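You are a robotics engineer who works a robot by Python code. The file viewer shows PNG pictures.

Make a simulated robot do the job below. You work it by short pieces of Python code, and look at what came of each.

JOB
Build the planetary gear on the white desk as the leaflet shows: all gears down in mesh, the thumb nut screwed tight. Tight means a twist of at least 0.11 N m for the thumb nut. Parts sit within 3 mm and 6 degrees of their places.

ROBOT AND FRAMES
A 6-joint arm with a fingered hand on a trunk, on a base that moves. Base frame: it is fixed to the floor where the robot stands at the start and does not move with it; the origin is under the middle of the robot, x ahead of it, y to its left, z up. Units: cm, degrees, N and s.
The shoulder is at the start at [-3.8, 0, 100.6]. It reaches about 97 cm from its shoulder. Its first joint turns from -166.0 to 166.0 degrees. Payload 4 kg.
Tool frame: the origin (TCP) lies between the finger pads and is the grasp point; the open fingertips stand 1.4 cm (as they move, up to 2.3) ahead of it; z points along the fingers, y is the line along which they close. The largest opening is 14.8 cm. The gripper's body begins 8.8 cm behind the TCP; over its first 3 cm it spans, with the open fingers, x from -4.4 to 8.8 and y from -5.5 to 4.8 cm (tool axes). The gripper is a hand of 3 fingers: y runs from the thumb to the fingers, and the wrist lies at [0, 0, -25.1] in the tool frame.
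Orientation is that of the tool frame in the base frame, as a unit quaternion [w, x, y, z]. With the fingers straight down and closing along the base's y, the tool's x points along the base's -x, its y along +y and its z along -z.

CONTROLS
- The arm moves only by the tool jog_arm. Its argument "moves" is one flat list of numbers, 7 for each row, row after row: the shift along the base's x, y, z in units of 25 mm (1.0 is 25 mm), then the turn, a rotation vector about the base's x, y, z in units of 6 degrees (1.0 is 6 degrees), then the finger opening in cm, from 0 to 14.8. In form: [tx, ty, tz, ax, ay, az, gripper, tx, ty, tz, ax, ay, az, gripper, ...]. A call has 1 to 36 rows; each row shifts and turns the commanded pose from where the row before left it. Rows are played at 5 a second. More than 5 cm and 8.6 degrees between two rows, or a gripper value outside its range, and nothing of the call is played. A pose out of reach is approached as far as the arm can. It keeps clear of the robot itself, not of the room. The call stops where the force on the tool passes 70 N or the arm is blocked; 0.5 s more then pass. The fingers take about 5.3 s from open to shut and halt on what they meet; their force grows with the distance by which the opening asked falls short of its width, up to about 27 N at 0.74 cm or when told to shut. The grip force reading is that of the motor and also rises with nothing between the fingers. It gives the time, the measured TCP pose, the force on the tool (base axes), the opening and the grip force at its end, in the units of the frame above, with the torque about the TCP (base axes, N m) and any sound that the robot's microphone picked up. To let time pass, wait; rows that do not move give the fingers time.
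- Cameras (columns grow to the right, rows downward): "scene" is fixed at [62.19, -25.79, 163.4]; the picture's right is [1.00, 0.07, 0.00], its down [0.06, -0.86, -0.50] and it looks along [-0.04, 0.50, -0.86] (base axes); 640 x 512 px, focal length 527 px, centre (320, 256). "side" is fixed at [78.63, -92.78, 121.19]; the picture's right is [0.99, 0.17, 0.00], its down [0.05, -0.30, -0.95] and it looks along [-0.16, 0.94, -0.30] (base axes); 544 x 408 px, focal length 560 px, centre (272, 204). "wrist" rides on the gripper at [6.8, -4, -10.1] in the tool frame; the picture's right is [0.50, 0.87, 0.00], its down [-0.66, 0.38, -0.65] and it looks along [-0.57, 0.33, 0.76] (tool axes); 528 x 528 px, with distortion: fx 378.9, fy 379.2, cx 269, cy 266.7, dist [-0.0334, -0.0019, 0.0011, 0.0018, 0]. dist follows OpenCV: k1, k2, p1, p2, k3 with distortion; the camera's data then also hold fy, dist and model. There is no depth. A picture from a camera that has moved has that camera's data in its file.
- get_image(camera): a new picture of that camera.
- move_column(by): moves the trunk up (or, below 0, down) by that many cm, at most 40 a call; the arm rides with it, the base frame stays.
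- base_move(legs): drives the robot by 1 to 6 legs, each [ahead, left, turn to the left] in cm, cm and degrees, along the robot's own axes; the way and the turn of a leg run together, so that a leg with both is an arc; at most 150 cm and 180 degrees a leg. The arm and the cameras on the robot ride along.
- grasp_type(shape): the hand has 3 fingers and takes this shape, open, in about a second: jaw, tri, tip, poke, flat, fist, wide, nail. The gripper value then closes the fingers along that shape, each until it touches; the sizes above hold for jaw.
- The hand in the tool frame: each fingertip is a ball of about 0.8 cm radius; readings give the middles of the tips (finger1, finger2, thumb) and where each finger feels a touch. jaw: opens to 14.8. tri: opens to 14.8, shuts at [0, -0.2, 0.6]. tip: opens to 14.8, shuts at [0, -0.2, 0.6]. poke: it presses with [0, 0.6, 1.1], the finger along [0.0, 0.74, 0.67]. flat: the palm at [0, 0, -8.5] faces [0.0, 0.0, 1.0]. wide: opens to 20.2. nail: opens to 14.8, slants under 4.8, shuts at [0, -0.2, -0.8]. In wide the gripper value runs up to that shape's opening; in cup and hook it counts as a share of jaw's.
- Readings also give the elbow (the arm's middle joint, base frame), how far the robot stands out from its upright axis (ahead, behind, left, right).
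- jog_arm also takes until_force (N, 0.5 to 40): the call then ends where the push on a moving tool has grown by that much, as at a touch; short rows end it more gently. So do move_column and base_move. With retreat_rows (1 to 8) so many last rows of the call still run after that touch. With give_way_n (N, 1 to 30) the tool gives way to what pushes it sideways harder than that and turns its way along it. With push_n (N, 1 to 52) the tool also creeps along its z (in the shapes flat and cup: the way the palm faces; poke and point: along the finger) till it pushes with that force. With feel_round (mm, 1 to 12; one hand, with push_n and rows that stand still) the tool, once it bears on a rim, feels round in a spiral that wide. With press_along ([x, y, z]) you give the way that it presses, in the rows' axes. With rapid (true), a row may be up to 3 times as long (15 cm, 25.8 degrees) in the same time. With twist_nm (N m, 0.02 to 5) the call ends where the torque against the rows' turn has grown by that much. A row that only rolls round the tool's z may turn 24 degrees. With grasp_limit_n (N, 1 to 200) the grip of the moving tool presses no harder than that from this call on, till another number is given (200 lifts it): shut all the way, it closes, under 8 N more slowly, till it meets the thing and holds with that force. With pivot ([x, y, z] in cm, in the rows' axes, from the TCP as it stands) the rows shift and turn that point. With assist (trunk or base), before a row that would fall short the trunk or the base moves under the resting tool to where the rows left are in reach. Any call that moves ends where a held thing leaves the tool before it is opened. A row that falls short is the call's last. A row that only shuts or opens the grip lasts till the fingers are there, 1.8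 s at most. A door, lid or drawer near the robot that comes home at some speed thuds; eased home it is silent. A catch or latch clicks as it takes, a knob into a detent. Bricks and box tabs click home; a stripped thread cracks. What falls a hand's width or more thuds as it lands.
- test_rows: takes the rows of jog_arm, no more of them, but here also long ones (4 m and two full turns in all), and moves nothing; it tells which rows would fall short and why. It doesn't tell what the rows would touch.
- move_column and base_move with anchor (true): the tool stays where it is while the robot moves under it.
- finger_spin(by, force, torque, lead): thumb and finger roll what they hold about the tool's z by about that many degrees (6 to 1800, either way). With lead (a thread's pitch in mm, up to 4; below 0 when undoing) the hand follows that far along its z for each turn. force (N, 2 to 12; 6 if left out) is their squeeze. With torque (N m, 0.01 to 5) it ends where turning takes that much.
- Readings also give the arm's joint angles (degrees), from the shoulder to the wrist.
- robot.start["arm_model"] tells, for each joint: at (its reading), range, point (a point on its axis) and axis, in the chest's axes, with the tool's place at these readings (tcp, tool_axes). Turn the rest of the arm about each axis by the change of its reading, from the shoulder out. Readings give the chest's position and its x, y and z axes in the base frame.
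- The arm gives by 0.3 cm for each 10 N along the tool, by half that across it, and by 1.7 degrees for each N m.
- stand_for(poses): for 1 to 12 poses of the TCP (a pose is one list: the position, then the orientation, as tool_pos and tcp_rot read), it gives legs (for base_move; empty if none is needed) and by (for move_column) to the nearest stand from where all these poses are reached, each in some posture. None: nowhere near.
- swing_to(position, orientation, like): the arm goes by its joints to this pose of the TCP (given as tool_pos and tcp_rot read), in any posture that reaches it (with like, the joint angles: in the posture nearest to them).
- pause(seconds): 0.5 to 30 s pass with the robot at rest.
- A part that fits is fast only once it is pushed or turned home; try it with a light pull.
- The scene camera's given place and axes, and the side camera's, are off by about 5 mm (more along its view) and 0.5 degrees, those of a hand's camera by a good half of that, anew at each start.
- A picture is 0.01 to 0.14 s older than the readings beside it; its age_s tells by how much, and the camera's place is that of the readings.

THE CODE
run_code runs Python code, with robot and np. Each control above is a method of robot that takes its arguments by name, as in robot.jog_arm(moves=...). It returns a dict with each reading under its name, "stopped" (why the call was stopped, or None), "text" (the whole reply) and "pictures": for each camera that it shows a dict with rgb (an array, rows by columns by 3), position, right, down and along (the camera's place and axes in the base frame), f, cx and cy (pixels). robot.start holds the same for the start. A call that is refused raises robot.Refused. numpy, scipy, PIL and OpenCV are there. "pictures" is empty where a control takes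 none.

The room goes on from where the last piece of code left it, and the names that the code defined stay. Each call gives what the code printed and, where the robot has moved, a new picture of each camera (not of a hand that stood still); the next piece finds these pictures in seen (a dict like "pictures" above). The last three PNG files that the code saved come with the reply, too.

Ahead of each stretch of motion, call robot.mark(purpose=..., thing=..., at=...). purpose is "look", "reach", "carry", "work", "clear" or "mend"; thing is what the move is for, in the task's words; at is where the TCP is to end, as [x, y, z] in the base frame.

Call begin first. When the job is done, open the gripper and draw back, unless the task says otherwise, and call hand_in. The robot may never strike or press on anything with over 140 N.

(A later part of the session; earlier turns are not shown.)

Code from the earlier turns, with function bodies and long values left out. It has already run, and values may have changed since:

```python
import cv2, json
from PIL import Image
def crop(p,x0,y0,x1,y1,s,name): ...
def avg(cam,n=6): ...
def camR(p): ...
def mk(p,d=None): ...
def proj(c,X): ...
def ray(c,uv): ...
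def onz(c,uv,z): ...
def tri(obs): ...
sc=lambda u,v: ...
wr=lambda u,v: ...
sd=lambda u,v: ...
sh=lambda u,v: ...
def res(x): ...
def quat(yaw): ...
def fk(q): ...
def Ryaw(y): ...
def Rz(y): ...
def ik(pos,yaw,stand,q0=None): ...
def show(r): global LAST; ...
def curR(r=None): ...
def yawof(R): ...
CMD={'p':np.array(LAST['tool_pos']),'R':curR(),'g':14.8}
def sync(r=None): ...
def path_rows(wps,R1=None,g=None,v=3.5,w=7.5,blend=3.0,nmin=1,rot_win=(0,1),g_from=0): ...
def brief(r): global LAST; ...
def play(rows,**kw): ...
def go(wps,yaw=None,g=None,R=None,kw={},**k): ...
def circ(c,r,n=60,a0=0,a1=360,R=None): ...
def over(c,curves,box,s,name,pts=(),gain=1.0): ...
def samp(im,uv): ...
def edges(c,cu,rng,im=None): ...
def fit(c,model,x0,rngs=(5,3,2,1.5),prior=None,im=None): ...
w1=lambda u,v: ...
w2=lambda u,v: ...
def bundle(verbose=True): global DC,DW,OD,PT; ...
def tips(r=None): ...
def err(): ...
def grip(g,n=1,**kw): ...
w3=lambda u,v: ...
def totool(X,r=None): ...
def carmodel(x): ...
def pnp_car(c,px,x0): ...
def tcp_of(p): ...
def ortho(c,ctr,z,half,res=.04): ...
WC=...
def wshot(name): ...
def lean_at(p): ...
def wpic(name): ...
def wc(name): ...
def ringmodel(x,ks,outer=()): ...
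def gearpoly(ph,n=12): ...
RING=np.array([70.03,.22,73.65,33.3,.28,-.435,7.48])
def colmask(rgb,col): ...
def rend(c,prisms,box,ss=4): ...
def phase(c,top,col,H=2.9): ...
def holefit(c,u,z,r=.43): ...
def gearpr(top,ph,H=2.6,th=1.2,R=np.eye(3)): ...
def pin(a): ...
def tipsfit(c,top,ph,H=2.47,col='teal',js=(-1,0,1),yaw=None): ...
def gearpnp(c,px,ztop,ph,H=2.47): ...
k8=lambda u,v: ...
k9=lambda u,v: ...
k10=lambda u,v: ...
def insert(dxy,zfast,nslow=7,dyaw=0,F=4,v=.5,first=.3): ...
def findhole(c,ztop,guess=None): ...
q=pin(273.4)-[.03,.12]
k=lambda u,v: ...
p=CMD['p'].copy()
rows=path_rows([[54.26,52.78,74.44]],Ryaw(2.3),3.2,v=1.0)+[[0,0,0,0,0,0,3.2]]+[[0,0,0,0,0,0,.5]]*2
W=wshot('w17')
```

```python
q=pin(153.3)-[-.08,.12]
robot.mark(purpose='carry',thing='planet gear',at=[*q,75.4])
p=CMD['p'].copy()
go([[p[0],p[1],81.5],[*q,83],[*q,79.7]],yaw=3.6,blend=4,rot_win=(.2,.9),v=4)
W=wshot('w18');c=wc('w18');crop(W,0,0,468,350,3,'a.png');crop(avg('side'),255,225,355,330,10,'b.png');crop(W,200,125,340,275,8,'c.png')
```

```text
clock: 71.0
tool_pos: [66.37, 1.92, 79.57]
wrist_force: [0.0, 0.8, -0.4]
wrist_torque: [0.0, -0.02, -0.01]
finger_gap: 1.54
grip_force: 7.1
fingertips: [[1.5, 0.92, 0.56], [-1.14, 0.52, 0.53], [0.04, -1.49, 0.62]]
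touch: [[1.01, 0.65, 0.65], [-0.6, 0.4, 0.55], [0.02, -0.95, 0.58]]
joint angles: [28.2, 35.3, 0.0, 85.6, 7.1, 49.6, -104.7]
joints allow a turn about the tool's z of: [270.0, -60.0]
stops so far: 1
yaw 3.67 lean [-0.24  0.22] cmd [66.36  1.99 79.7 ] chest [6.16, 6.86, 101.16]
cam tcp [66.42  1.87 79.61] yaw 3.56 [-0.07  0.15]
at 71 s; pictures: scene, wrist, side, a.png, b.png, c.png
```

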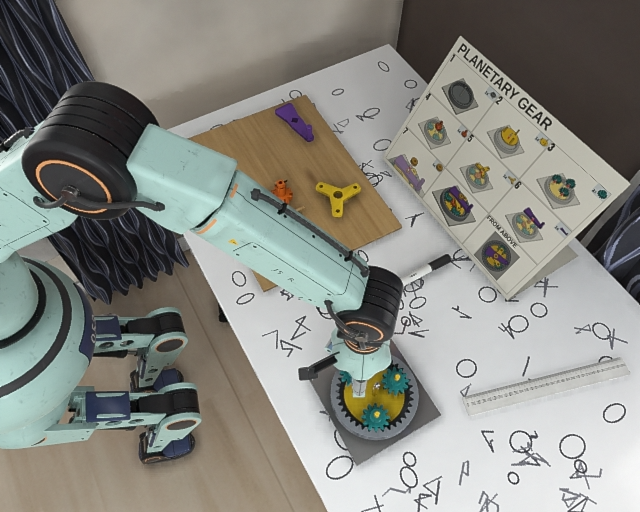

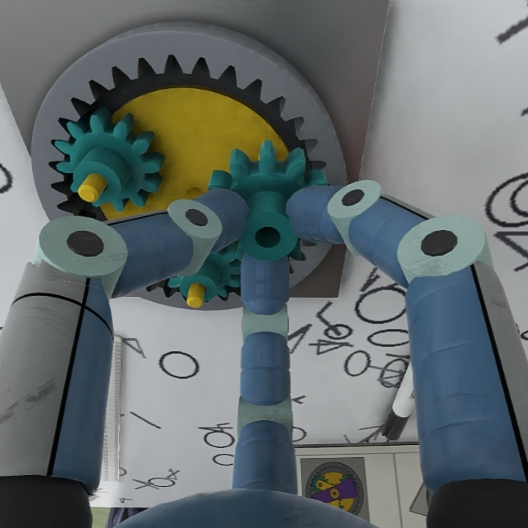

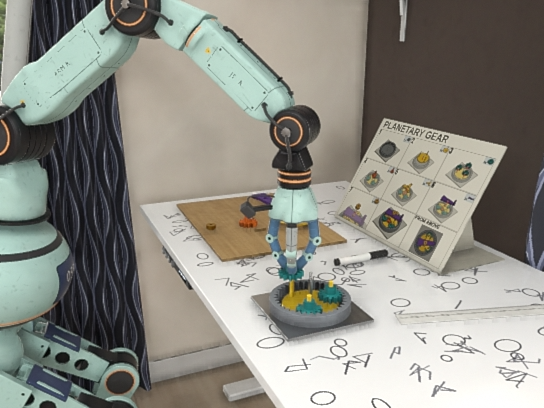

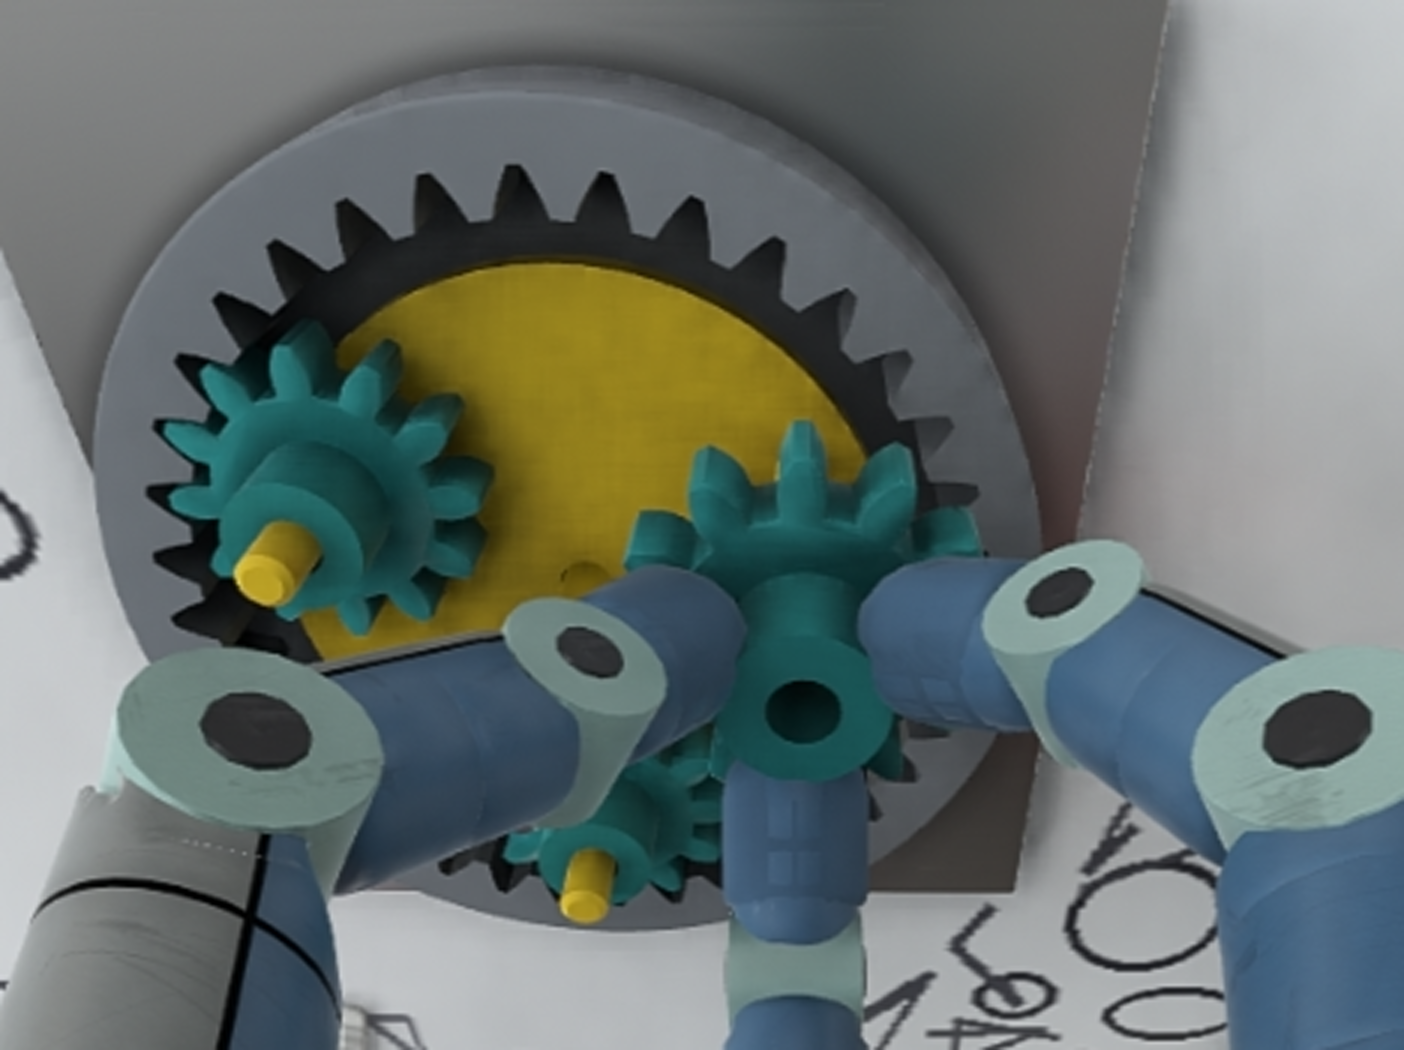

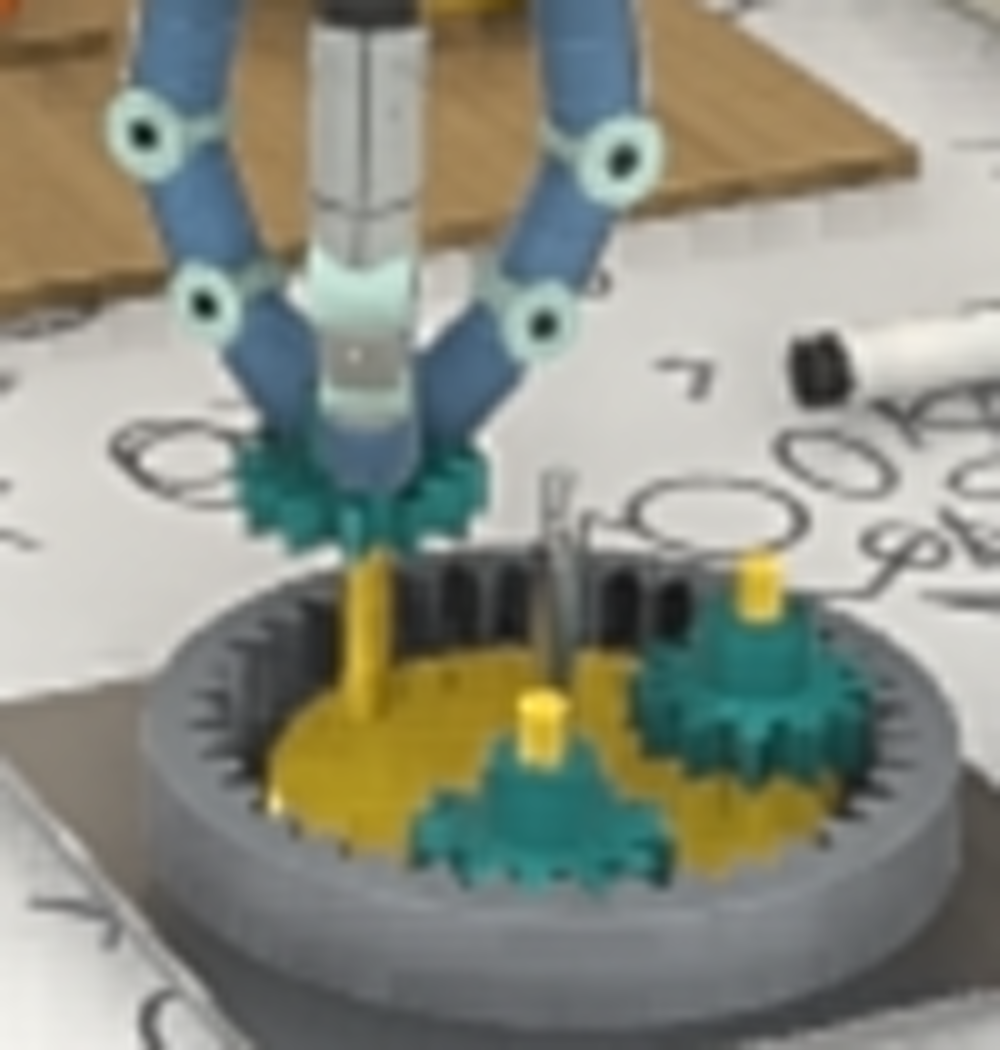

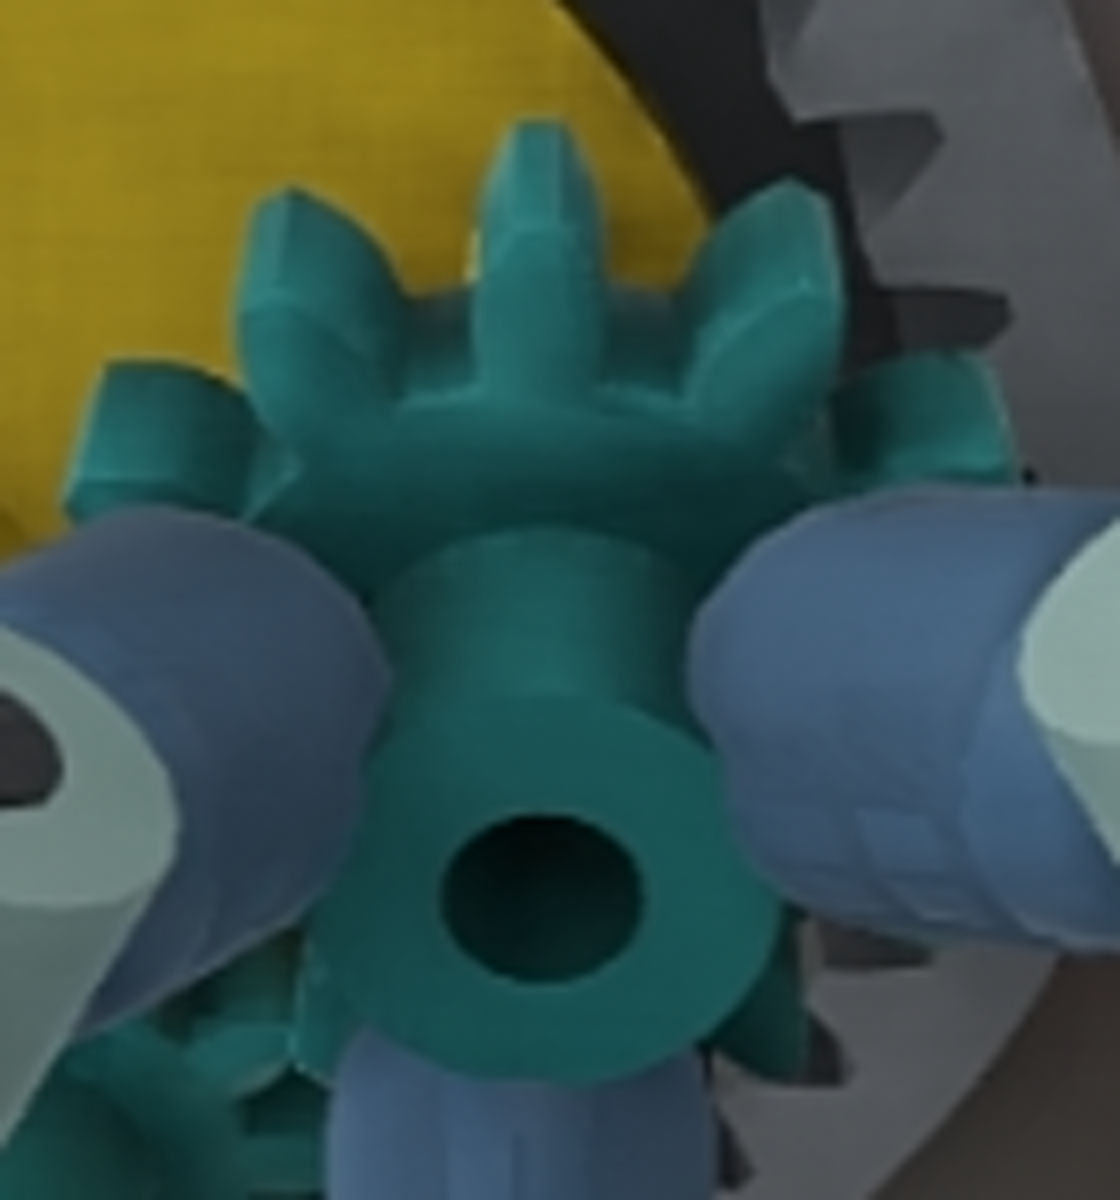

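```python
k8c=lambda u,v:(200+u/8,125+v/8);k3=lambda u,v:(u/3,v/3)
for z in(79.25,79.35,79.45):print(gearpnp(c,[k8c(542,898),k8c(284,188),k8c(539,120),k8c(797,181)],z,33))
ks=list(range(12,23))+[1,35,34];x,e=fit(c,lambda x:ringmodel([*x,*RING[4:]],ks[:-3],[(255,310)]),RING[:4],(5,3,2,1.5));print(x,e)
pp=[onz(c,u,x[2]+2.45) for u in(k3(260,581),k3(584,908))]
for p in pp:
    d=p-x[:3];print(p,np.hypot(*d[:2]),np.degrees(np.arctan2(d[1],d[0])))
print('third',pp[0]+Rz(60)@(pp[1]-pp[0]))
for n,u,dz in(('w8',(261,214.5),2.04),('w10',k10(675.5,732),.28),('w13',k(631,744),.2),('w18',k8c(542,898),.35)):
    cc=wc(n);print(n,np.round(holefit(cc,u,WC[n][0][2]-dz)[2],4))
```

```text
('top', array([66.24,  2.06, 79.25]), 'bottom', array([66.25,  2.08, 34.49]), 'phase if upright 34.1', 'dist 2.21', 'span 2.279')
('top', array([66.18,  2.02, 79.35]), 'bottom', array([66.21,  2.06, 34.49]), 'phase if upright 34.1', 'dist 2.18', 'span 2.262')
('top', array([66.12,  1.98, 79.45]), 'bottom', array([66.18,  2.03, 34.49]), 'phase if upright 34.1', 'dist 2.15', 'span 2.244')
[70.06  0.18 73.82 33.52] 0.19480860595129318
[70.3  -4.07 76.27] 4.248866911723411 -86.79290640913247
[73.54  2.43 76.27] 4.138675567555695 32.941793809011244
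third [66.3   1.98 76.27]
w8 0.4319
w10 0.4319
w13 0.4279
w18 0.4327
at 71 s; pictures: none, as the robot has not moved
```

```python
insert(np.array([.10,-.02]),75.9,dyaw=-.9,nslow=5)
W=wshot('w19');crop(W,0,0,468,400,3,'a.png');crop(avg('side'),255,245,355,330,11,'b.png')
```

```text
clock: 74.0
tool_pos: [66.54, 1.91, 75.29]
wrist_force: [0.5, 0.8, 1.1]
wrist_torque: [0.0, 0.01, 0.02]
finger_gap: 1.61
grip_force: 9.0
fingertips: [[1.45, 0.93, 0.61], [-1.14, 0.52, 0.53], [-0.04, -1.48, 0.54]]
touch: [[1.02, 0.59, 0.62], [-0.64, 0.44, 0.47], [-0.02, -1.05, 0.57]]
joint angles: [27.8, 39.4, 0.0, 85.7, 7.5, 45.3, -104.0]
joints allow a turn about the tool's z of: [270.0, -60.0]
stops so far: 1
stopped in row 13: the force on the tool changed by as much as was asked; the commanded pose now lies on the row's line, as far along as the tool got
yaw 2.75 lean [0. 0.] cmd [66.54  1.91 75.29] chest [6.16, 6.86, 101.15]
cam tcp [66.56  1.87 75.32] yaw 2.64 [-0.05  0.18]
at 74 s; pictures: scene, wrist, side, a.png, b.png
```

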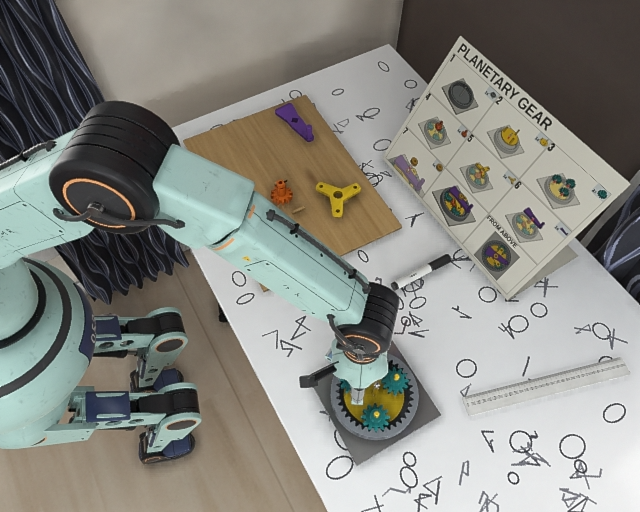

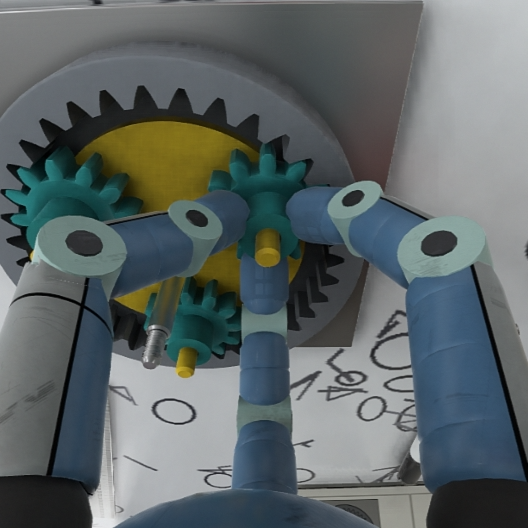

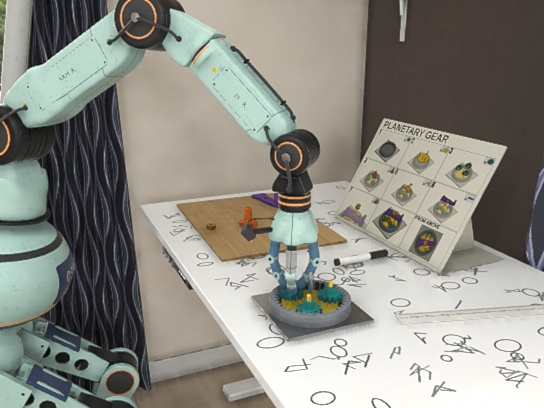

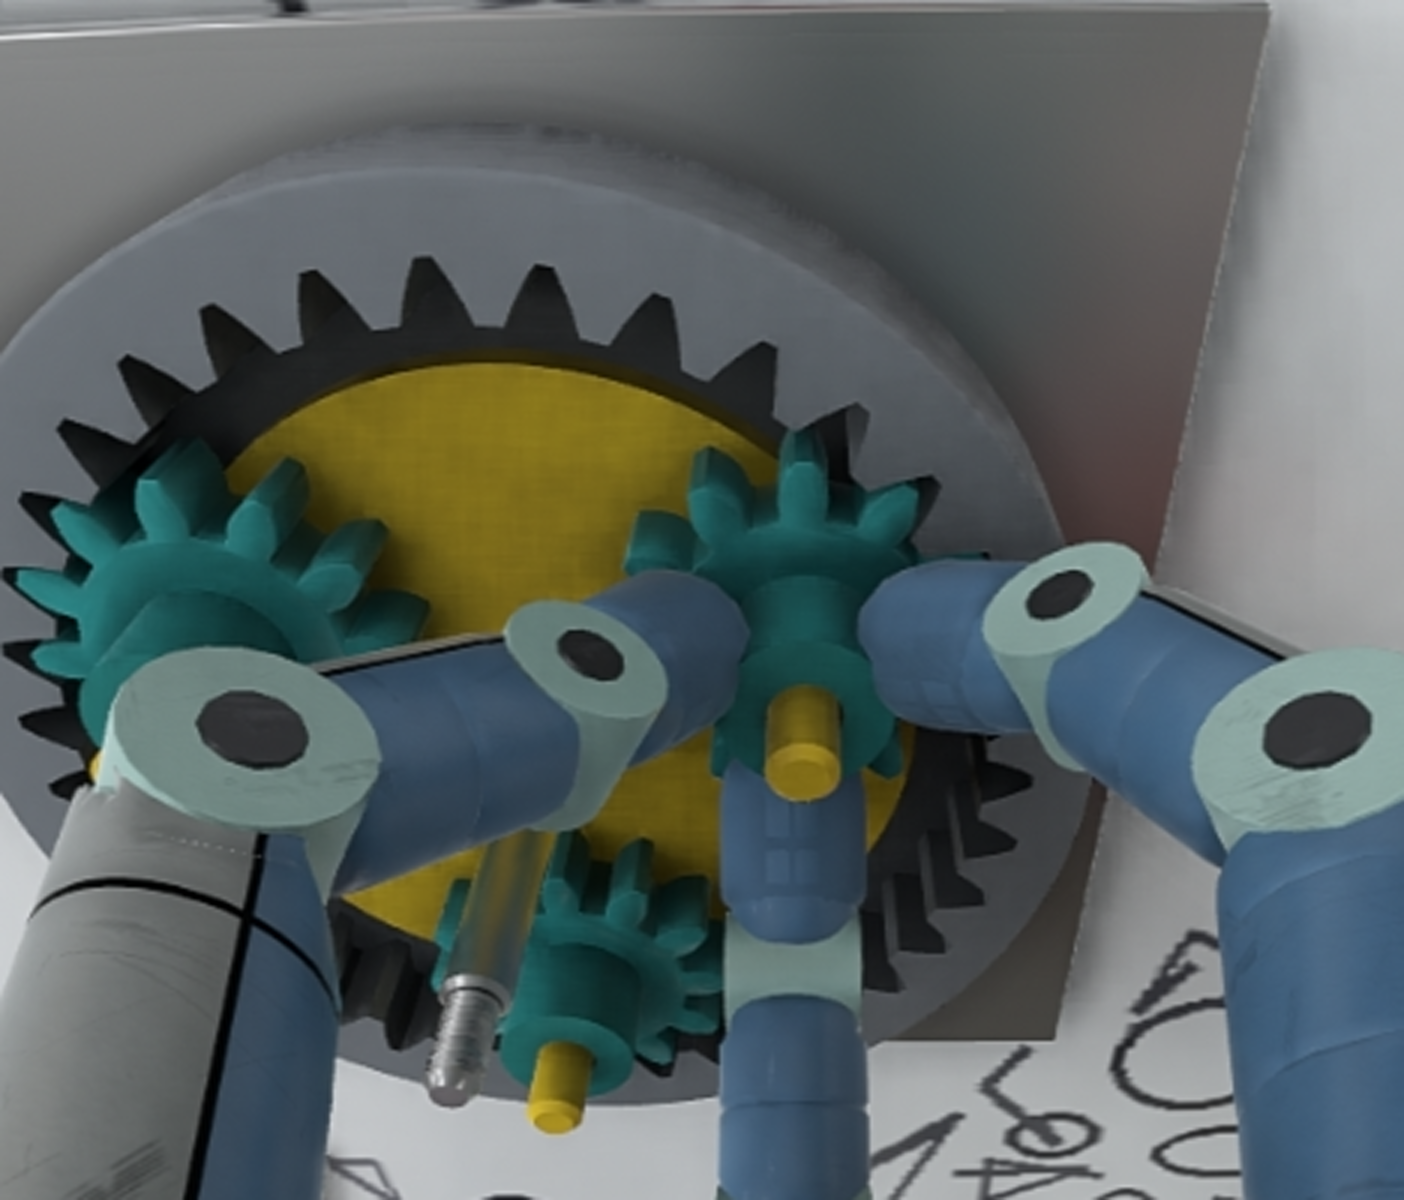

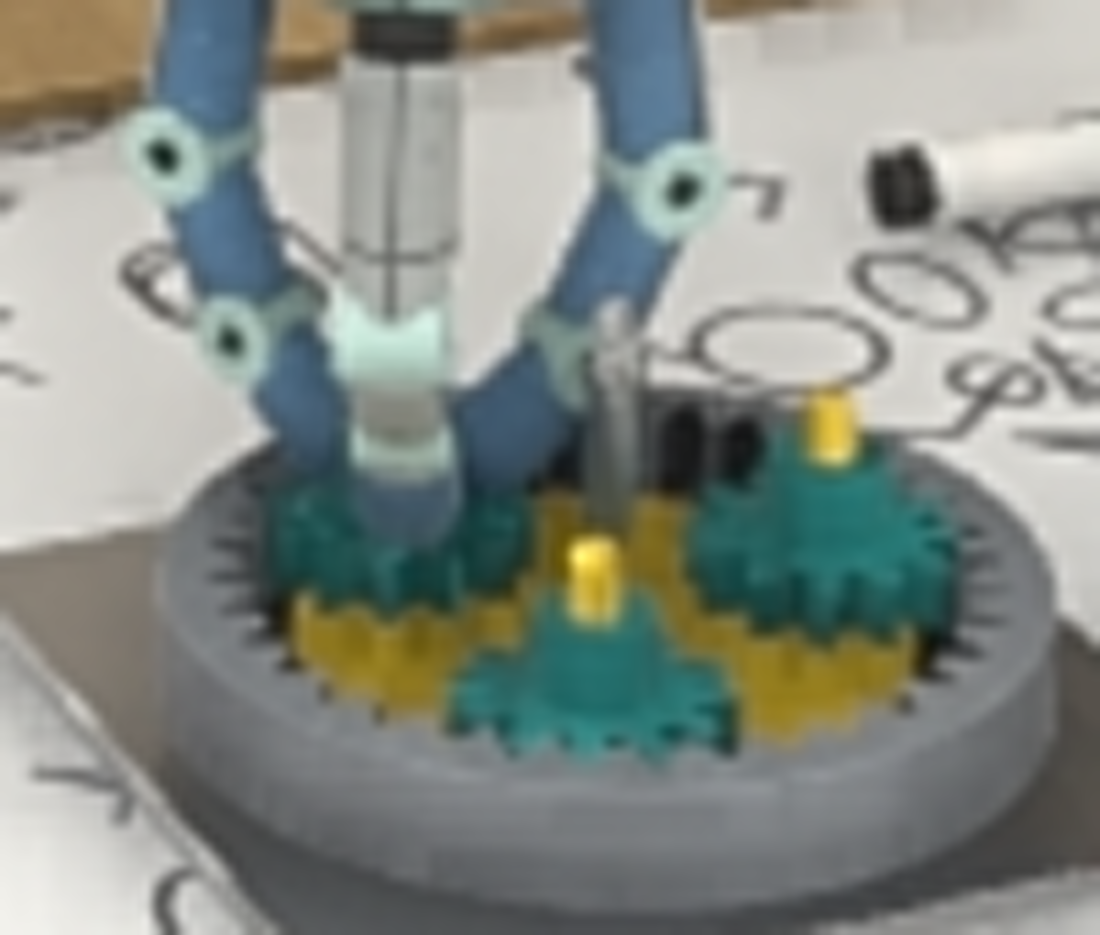

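```python
def sqmodel(x,z):
    L=[]
    for k in range(4):
        t=np.linspace(-.75,.75,8)*x[3];L.append(np.array([x[0],x[1],z])+np.stack([0*t+x[3],t,0*t],1)@Rz(x[2]+90*k).T)
    return L
x,e=fit(wc('w3'),lambda x:sqmodel(x,72.7),[50,63.2,-5,.67],(4,3,2,1.5));print('crank hole',x,e)
x,e=fit(wc('w2'),lambda x:sqmodel(x,72.7),[50,63.2,-5,.67],(4,3,2,1.5));print('crank hole',x,e)
def grid(a,res,half):
    a=np.ascontiguousarray(np.clip(a*1.4,0,255).astype(np.uint8))
    for i in range(-int(half),int(half)+1):
        for j in range(-int(half),int(half)+1):cv2.circle(a,(int((half+i)/res),int((half+j)/res)),2 if i==j==0 else 1,(255,255,255),-1)
    return a
Image.fromarray(np.hstack([grid(ortho(wc(n),(50,63),72.7,8,.025),.025,8) for n in('w2','w1')])).save('a.png')
Image.fromarray(np.hstack([grid(ortho(wc(n),(49.3,41.7),76.55,2,.008),.008,2) for n in('w12','w1')]+[grid(ortho(wc('w8'),(61.4,41.8),73.4,6,.024),.024,6)])).save('b.png')
crop(wc('w12'),310,290,440,425,8,'c.png')
```

```text
crank hole [50.06 63.08 -7.14  0.71] 0.09346475818771258
crank hole [49.99 63.27 -6.87  0.72] 0.09543629405715154
at 74 s; pictures: a.png, b.png, c.png
```

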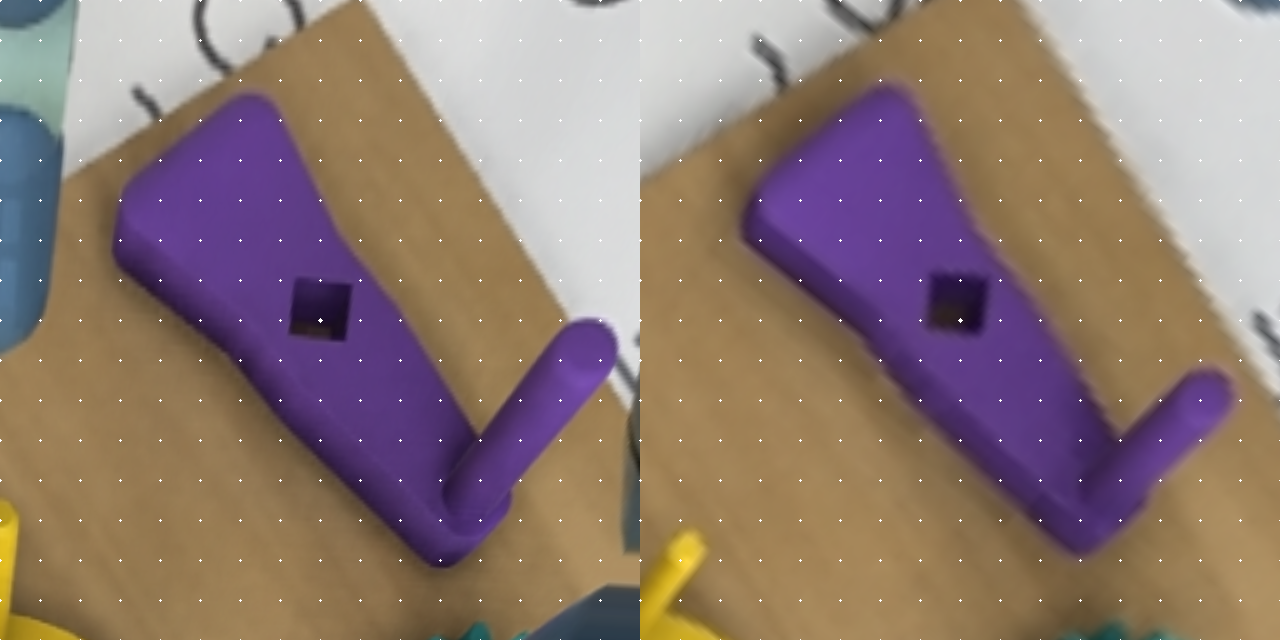

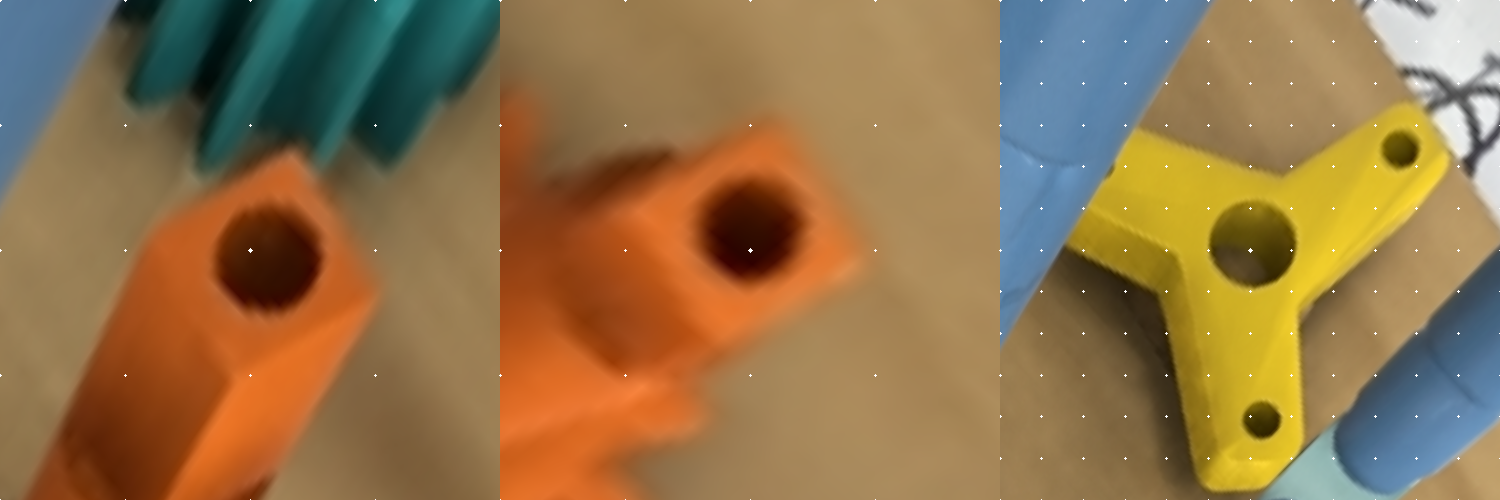

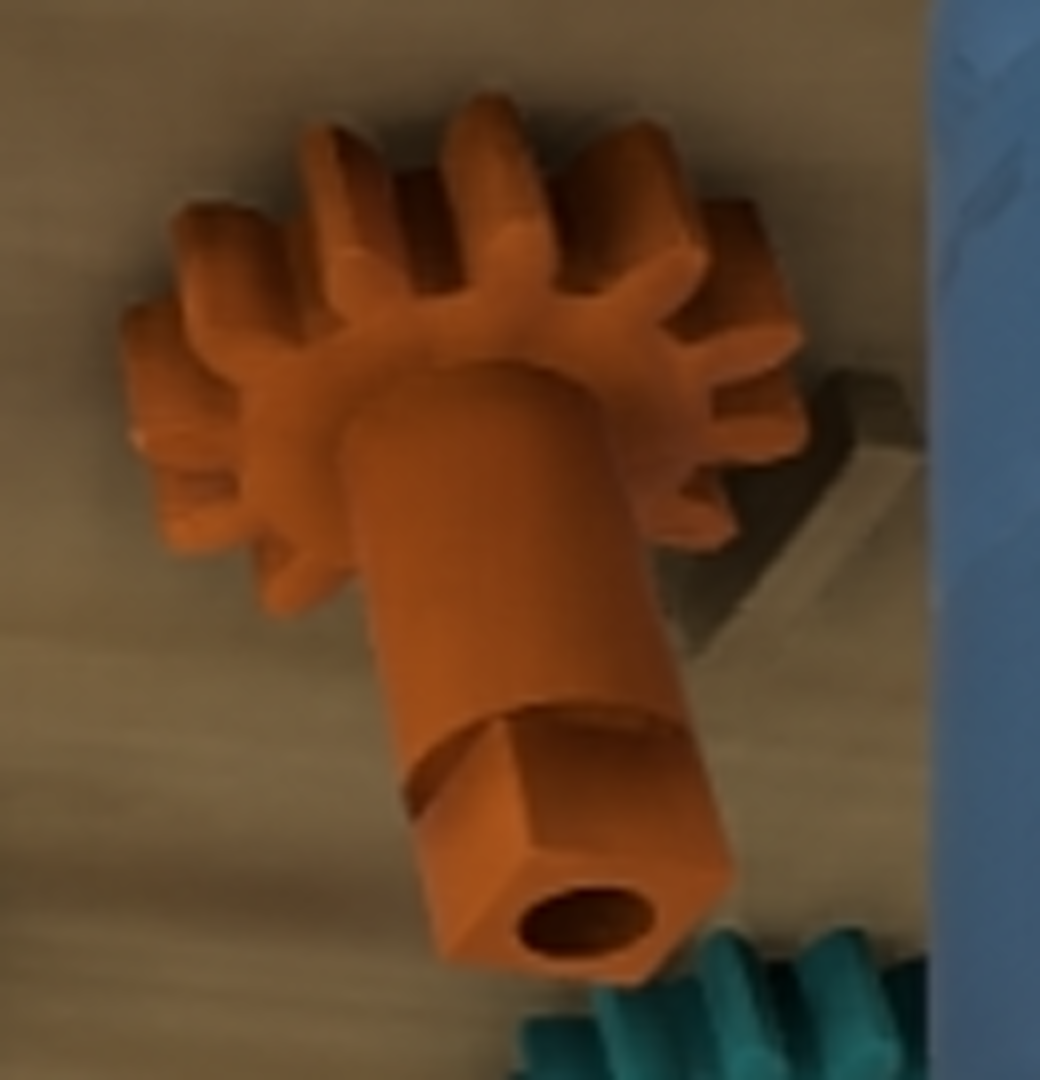

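```python
robot.mark(purpose='clear',thing='planet gear',at=[66.5,2,81])
grip(3.2)
robot.mark(purpose='reach',thing='sun gear',at=[49.45,41.7,75.4])
p=CMD['p'].copy()
go([[p[0],p[1],82],[49.45,41.68,82],[49.45,41.68,78.2]],yaw=-30,blend=3.5,rot_win=(.25,.9))
W=wshot('w20');c=wc('w20')
h,e=findhole(c,76.55);print(h,e,phase(c,[*h,76.55],'orange',4.8))
crop(W,150,70,390,330,5,'a.png');SC20=avg('scene');crop(SC20,320,340,430,445,9,'b.png')
```

```text
clock: 75.3
tool_pos: [66.54, 1.92, 75.3]
wrist_force: [0.3, 0.7, 1.6]
mean force: [0.04, 0.06, 0.64]
wrist_torque: [-0.01, 0.02, 0.04]
finger_gap: 3.56
grip_force: 0.0
fingertips: [[2.38, 1.24, 0.45], [-2.13, 1.14, 0.51], [0.03, -2.44, 0.58]]
touch: [[2.3, 1.34, 1.44], -, -]
joint angles: [27.8, 39.4, 0.0, 85.7, 7.5, 45.3, -104.0]
joints allow a turn about the tool's z of: [270.0, -60.0]
stops so far: 1
yaw 2.75 lean [-0.    0.11] cmd [66.46  1.97 75.3 ] chest [6.16, 6.86, 101.16]
clock: 79.7
tool_pos: [49.3, 41.68, 78.31]
wrist_force: [0.0, 0.2, -0.1]
wrist_torque: [-0.04, -0.05, 0.0]
finger_gap: 3.31
grip_force: 0.0
fingertips: [[2.09, 1.23, 0.58], [-2.19, 1.14, 0.58], [0.03, -2.44, 0.58]]
joint angles: [-18.9, 29.6, 0.0, 98.3, -5.5, 41.8, -16.0]
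joints allow a turn about the tool's z of: [190.0, -150.0]
stops so far: 1
yaw -30.02 lean [-0.03 -0.11] cmd [49.45 41.68 78.2 ] chest [6.17, 6.86, 101.16]
cam tcp [49.52 41.55 78.37] yaw -29.98 [-0.03 -0.13]
[49.51 41.53] 0.20009755065867493 (array([49.5 , 41.57]), np.float64(14.567231668793625), np.float64(1009.1919995383095), np.float64(2052.716532844138))
at 80 s; pictures: scene, wrist, side, a.png, b.png
```

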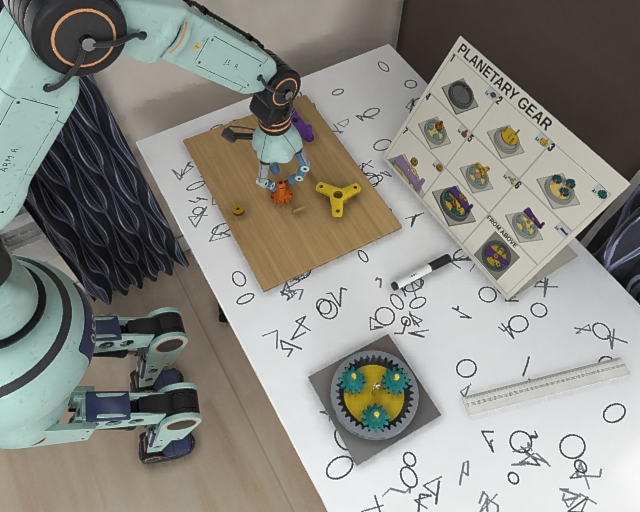

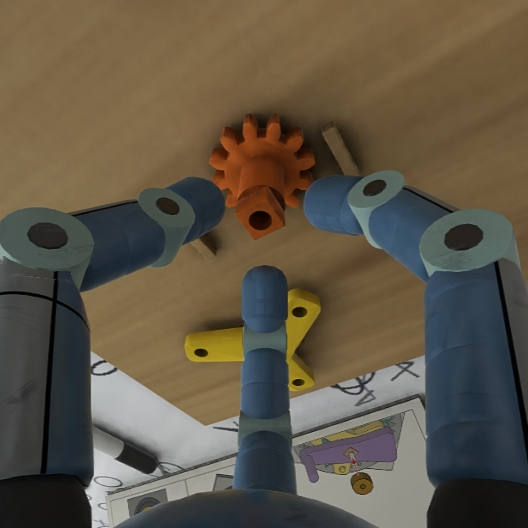

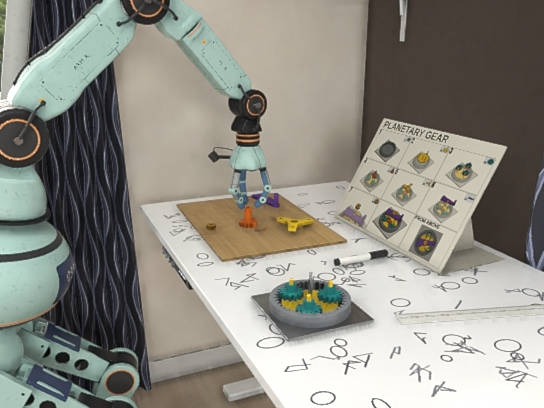

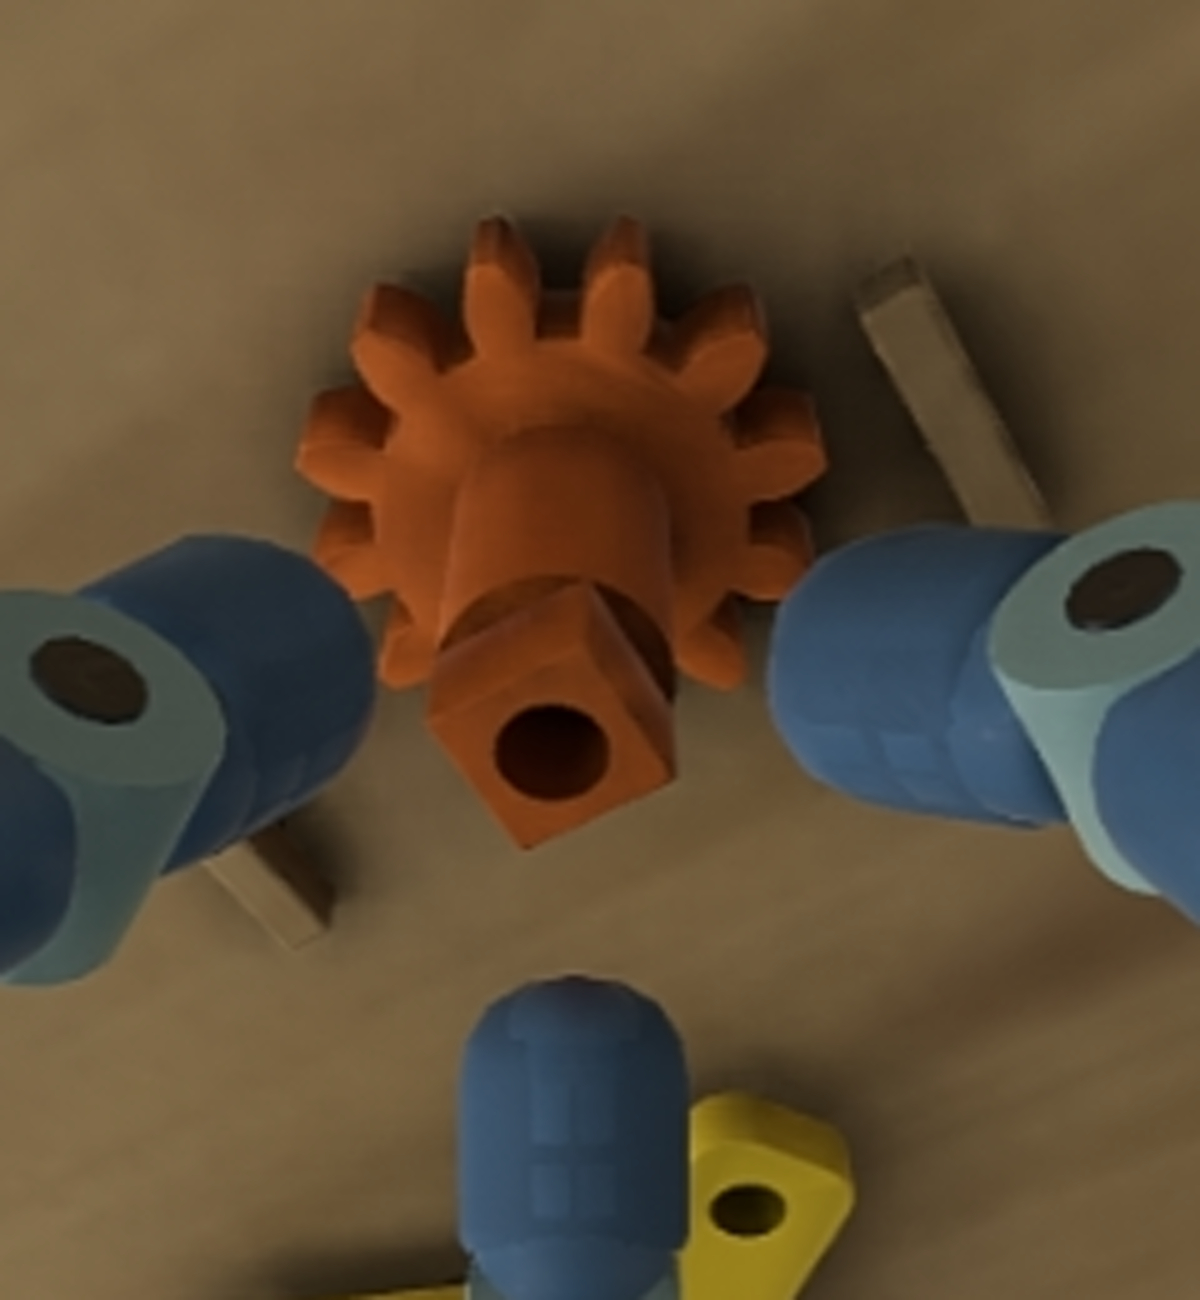

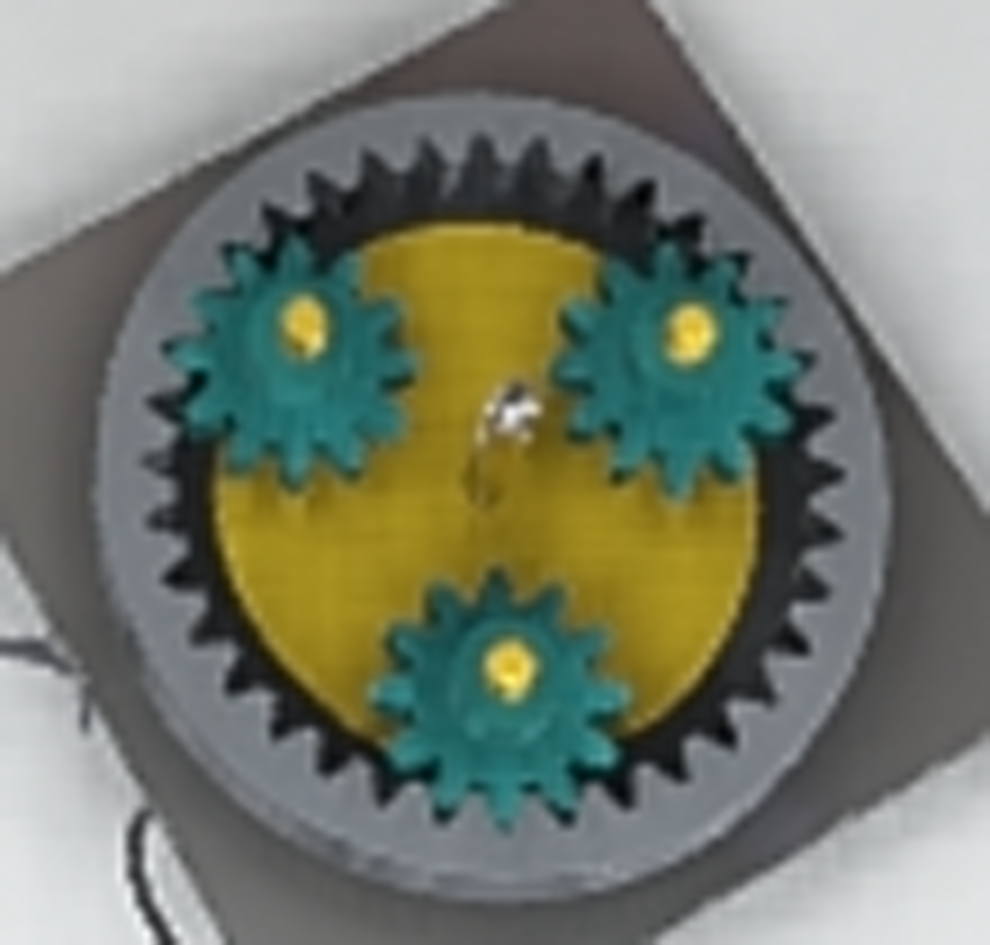

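```python
rows=path_rows([[49.51,41.46,75.35]],Ryaw(-30.3),3.2,v=1.2)+[[0,0,0,0,0,0,3.2]]+[[0,0,0,0,0,0,.5]]*2
play(rows,grasp_limit_n=10)
W=wshot('w21');crop(W,150,100,390,340,5,'a.png')
```

```text
clock: 82.0
tool_pos: [49.43, 41.35, 75.33]
wrist_force: [0.5, 0.5, 0.5]
mean force: [-0.31, 0.11, -0.04]
wrist_torque: [0.01, 0.01, -0.02]
finger_gap: 1.48
grip_force: 9.8
fingertips: [[1.21, 0.75, 0.47], [-1.32, 0.79, 0.6], [-0.07, -1.49, 0.63]]
touch: [[0.73, 0.39, 0.51], [-0.9, 0.4, 0.61], [-0.11, -0.85, 0.46]]
joint angles: [-18.4, 32.5, 0.0, 98.8, -5.7, 38.3, -16.1]
joints allow a turn about the tool's z of: [180.0, -150.0]
stops so far: 1
yaw -30.02 lean [0. 0.] cmd [49.51 41.46 75.35] chest [6.16, 6.86, 101.16]
cam tcp [49.57 41.23 75.4 ] yaw -30.05 [-0.07 -0.1 ]
at 82 s; pictures: scene, wrist, side, a.png
```

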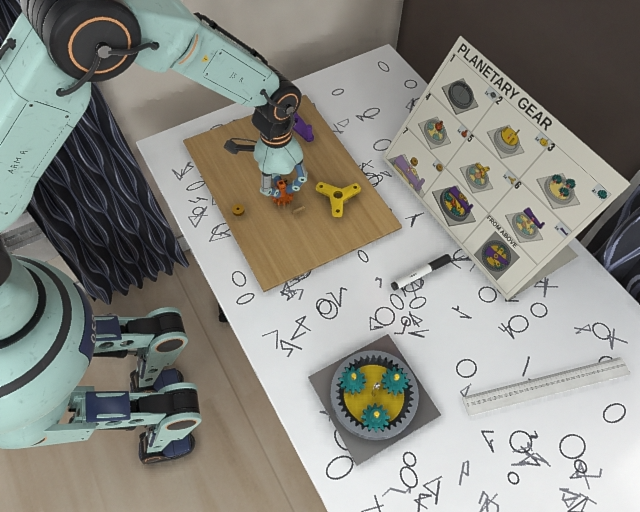

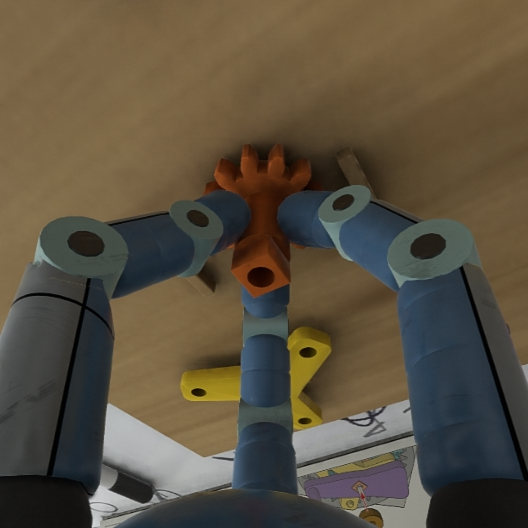

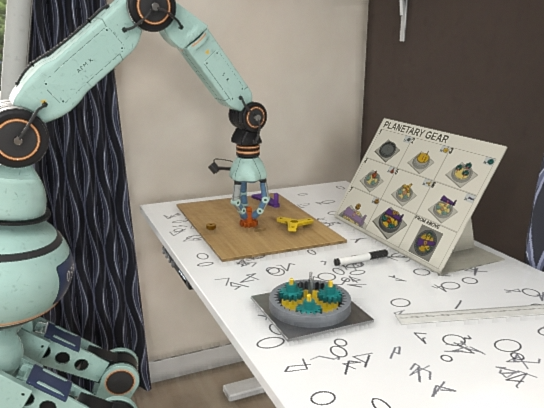

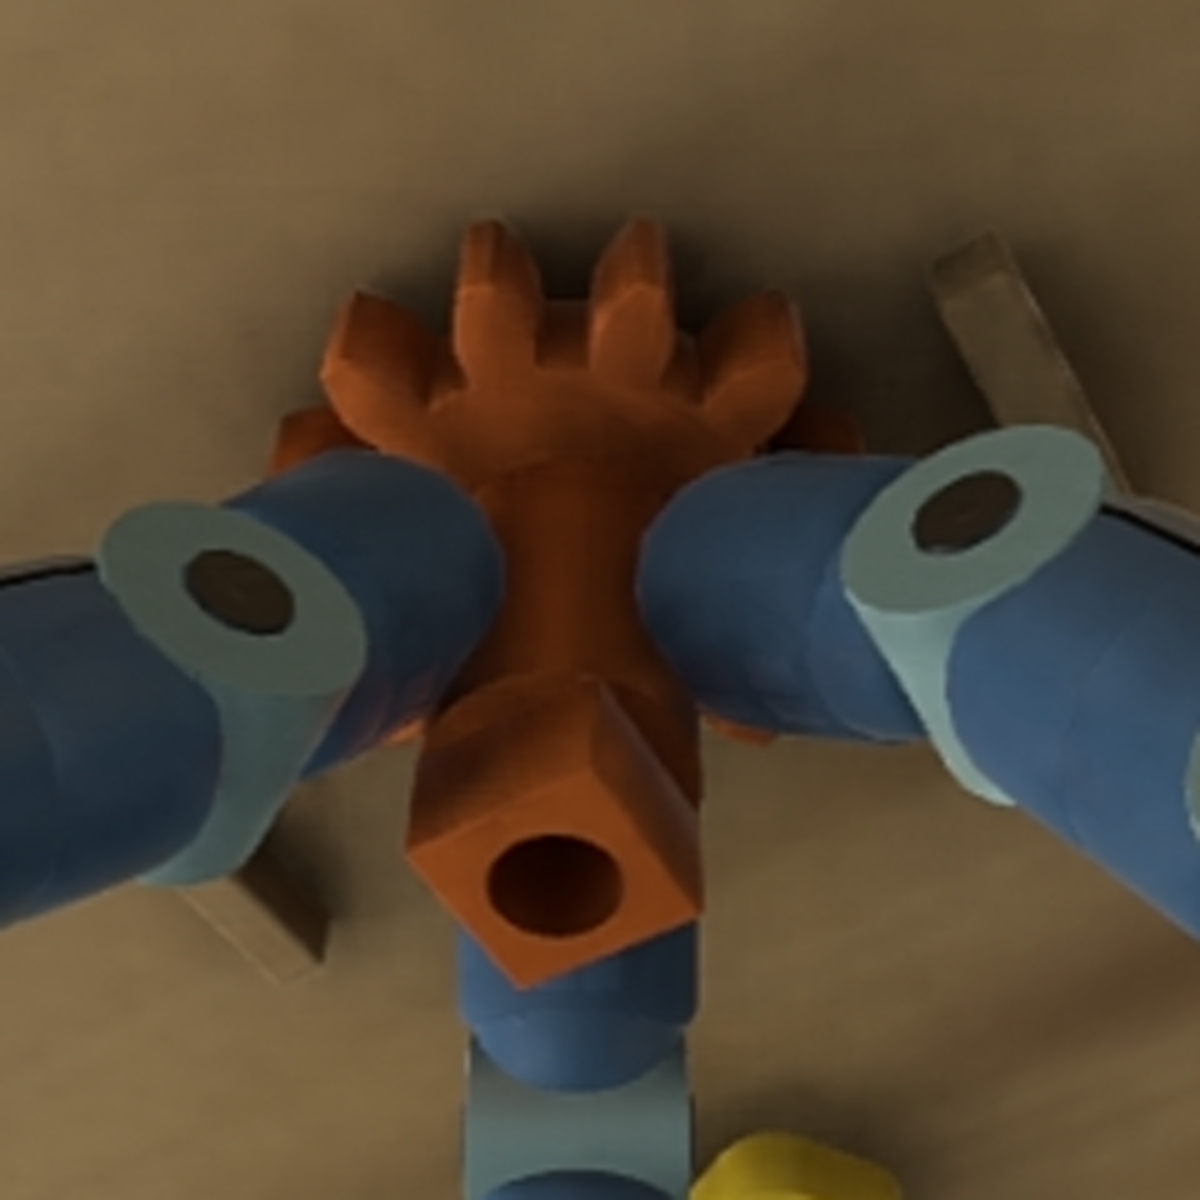

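```python
q=np.array([70.03,.17])
robot.mark(purpose='carry',thing='sun gear',at=[*q,76.2])
p=CMD['p'].copy()
go([[p[0],p[1],83],[*q,85.5],[*q,83.1]],yaw=-56.8,blend=4,rot_win=(.2,.9),v=4)
W=wshot('w22');c=wc('w22');crop(W,60,20,470,340,3,'a.png');crop(avg('side'),260,215,360,330,10,'b.png');crop(W,150,100,390,340,5,'c.png')
```

```text
clock: 86.1
tool_pos: [70.05, 0.07, 83.24]
wrist_force: [1.3, 0.8, -1.3]
wrist_torque: [0.0, 0.0, -0.04]
finger_gap: 1.47
grip_force: 10.5
fingertips: [[1.21, 0.75, 0.47], [-1.24, 0.66, 0.72], [0.09, -1.44, 0.58]]
touch: [[0.69, 0.44, 0.48], [-0.85, 0.43, 0.6], [-0.12, -0.86, 0.52]]
joint angles: [29.9, 37.9, 0.0, 73.8, 6.6, 58.9, -44.8]
joints allow a turn about the tool's z of: [210.0, -120.0]
stops so far: 1
yaw -56.62 lean [-0.1   0.05] cmd [70.03  0.17 83.1 ] chest [6.16, 6.86, 101.16]
cam tcp [70.07  0.23 83.16] yaw -56.60 [0.03 0.11]
at 86 s; pictures: scene, wrist, side, a.png, b.png, c.png
```

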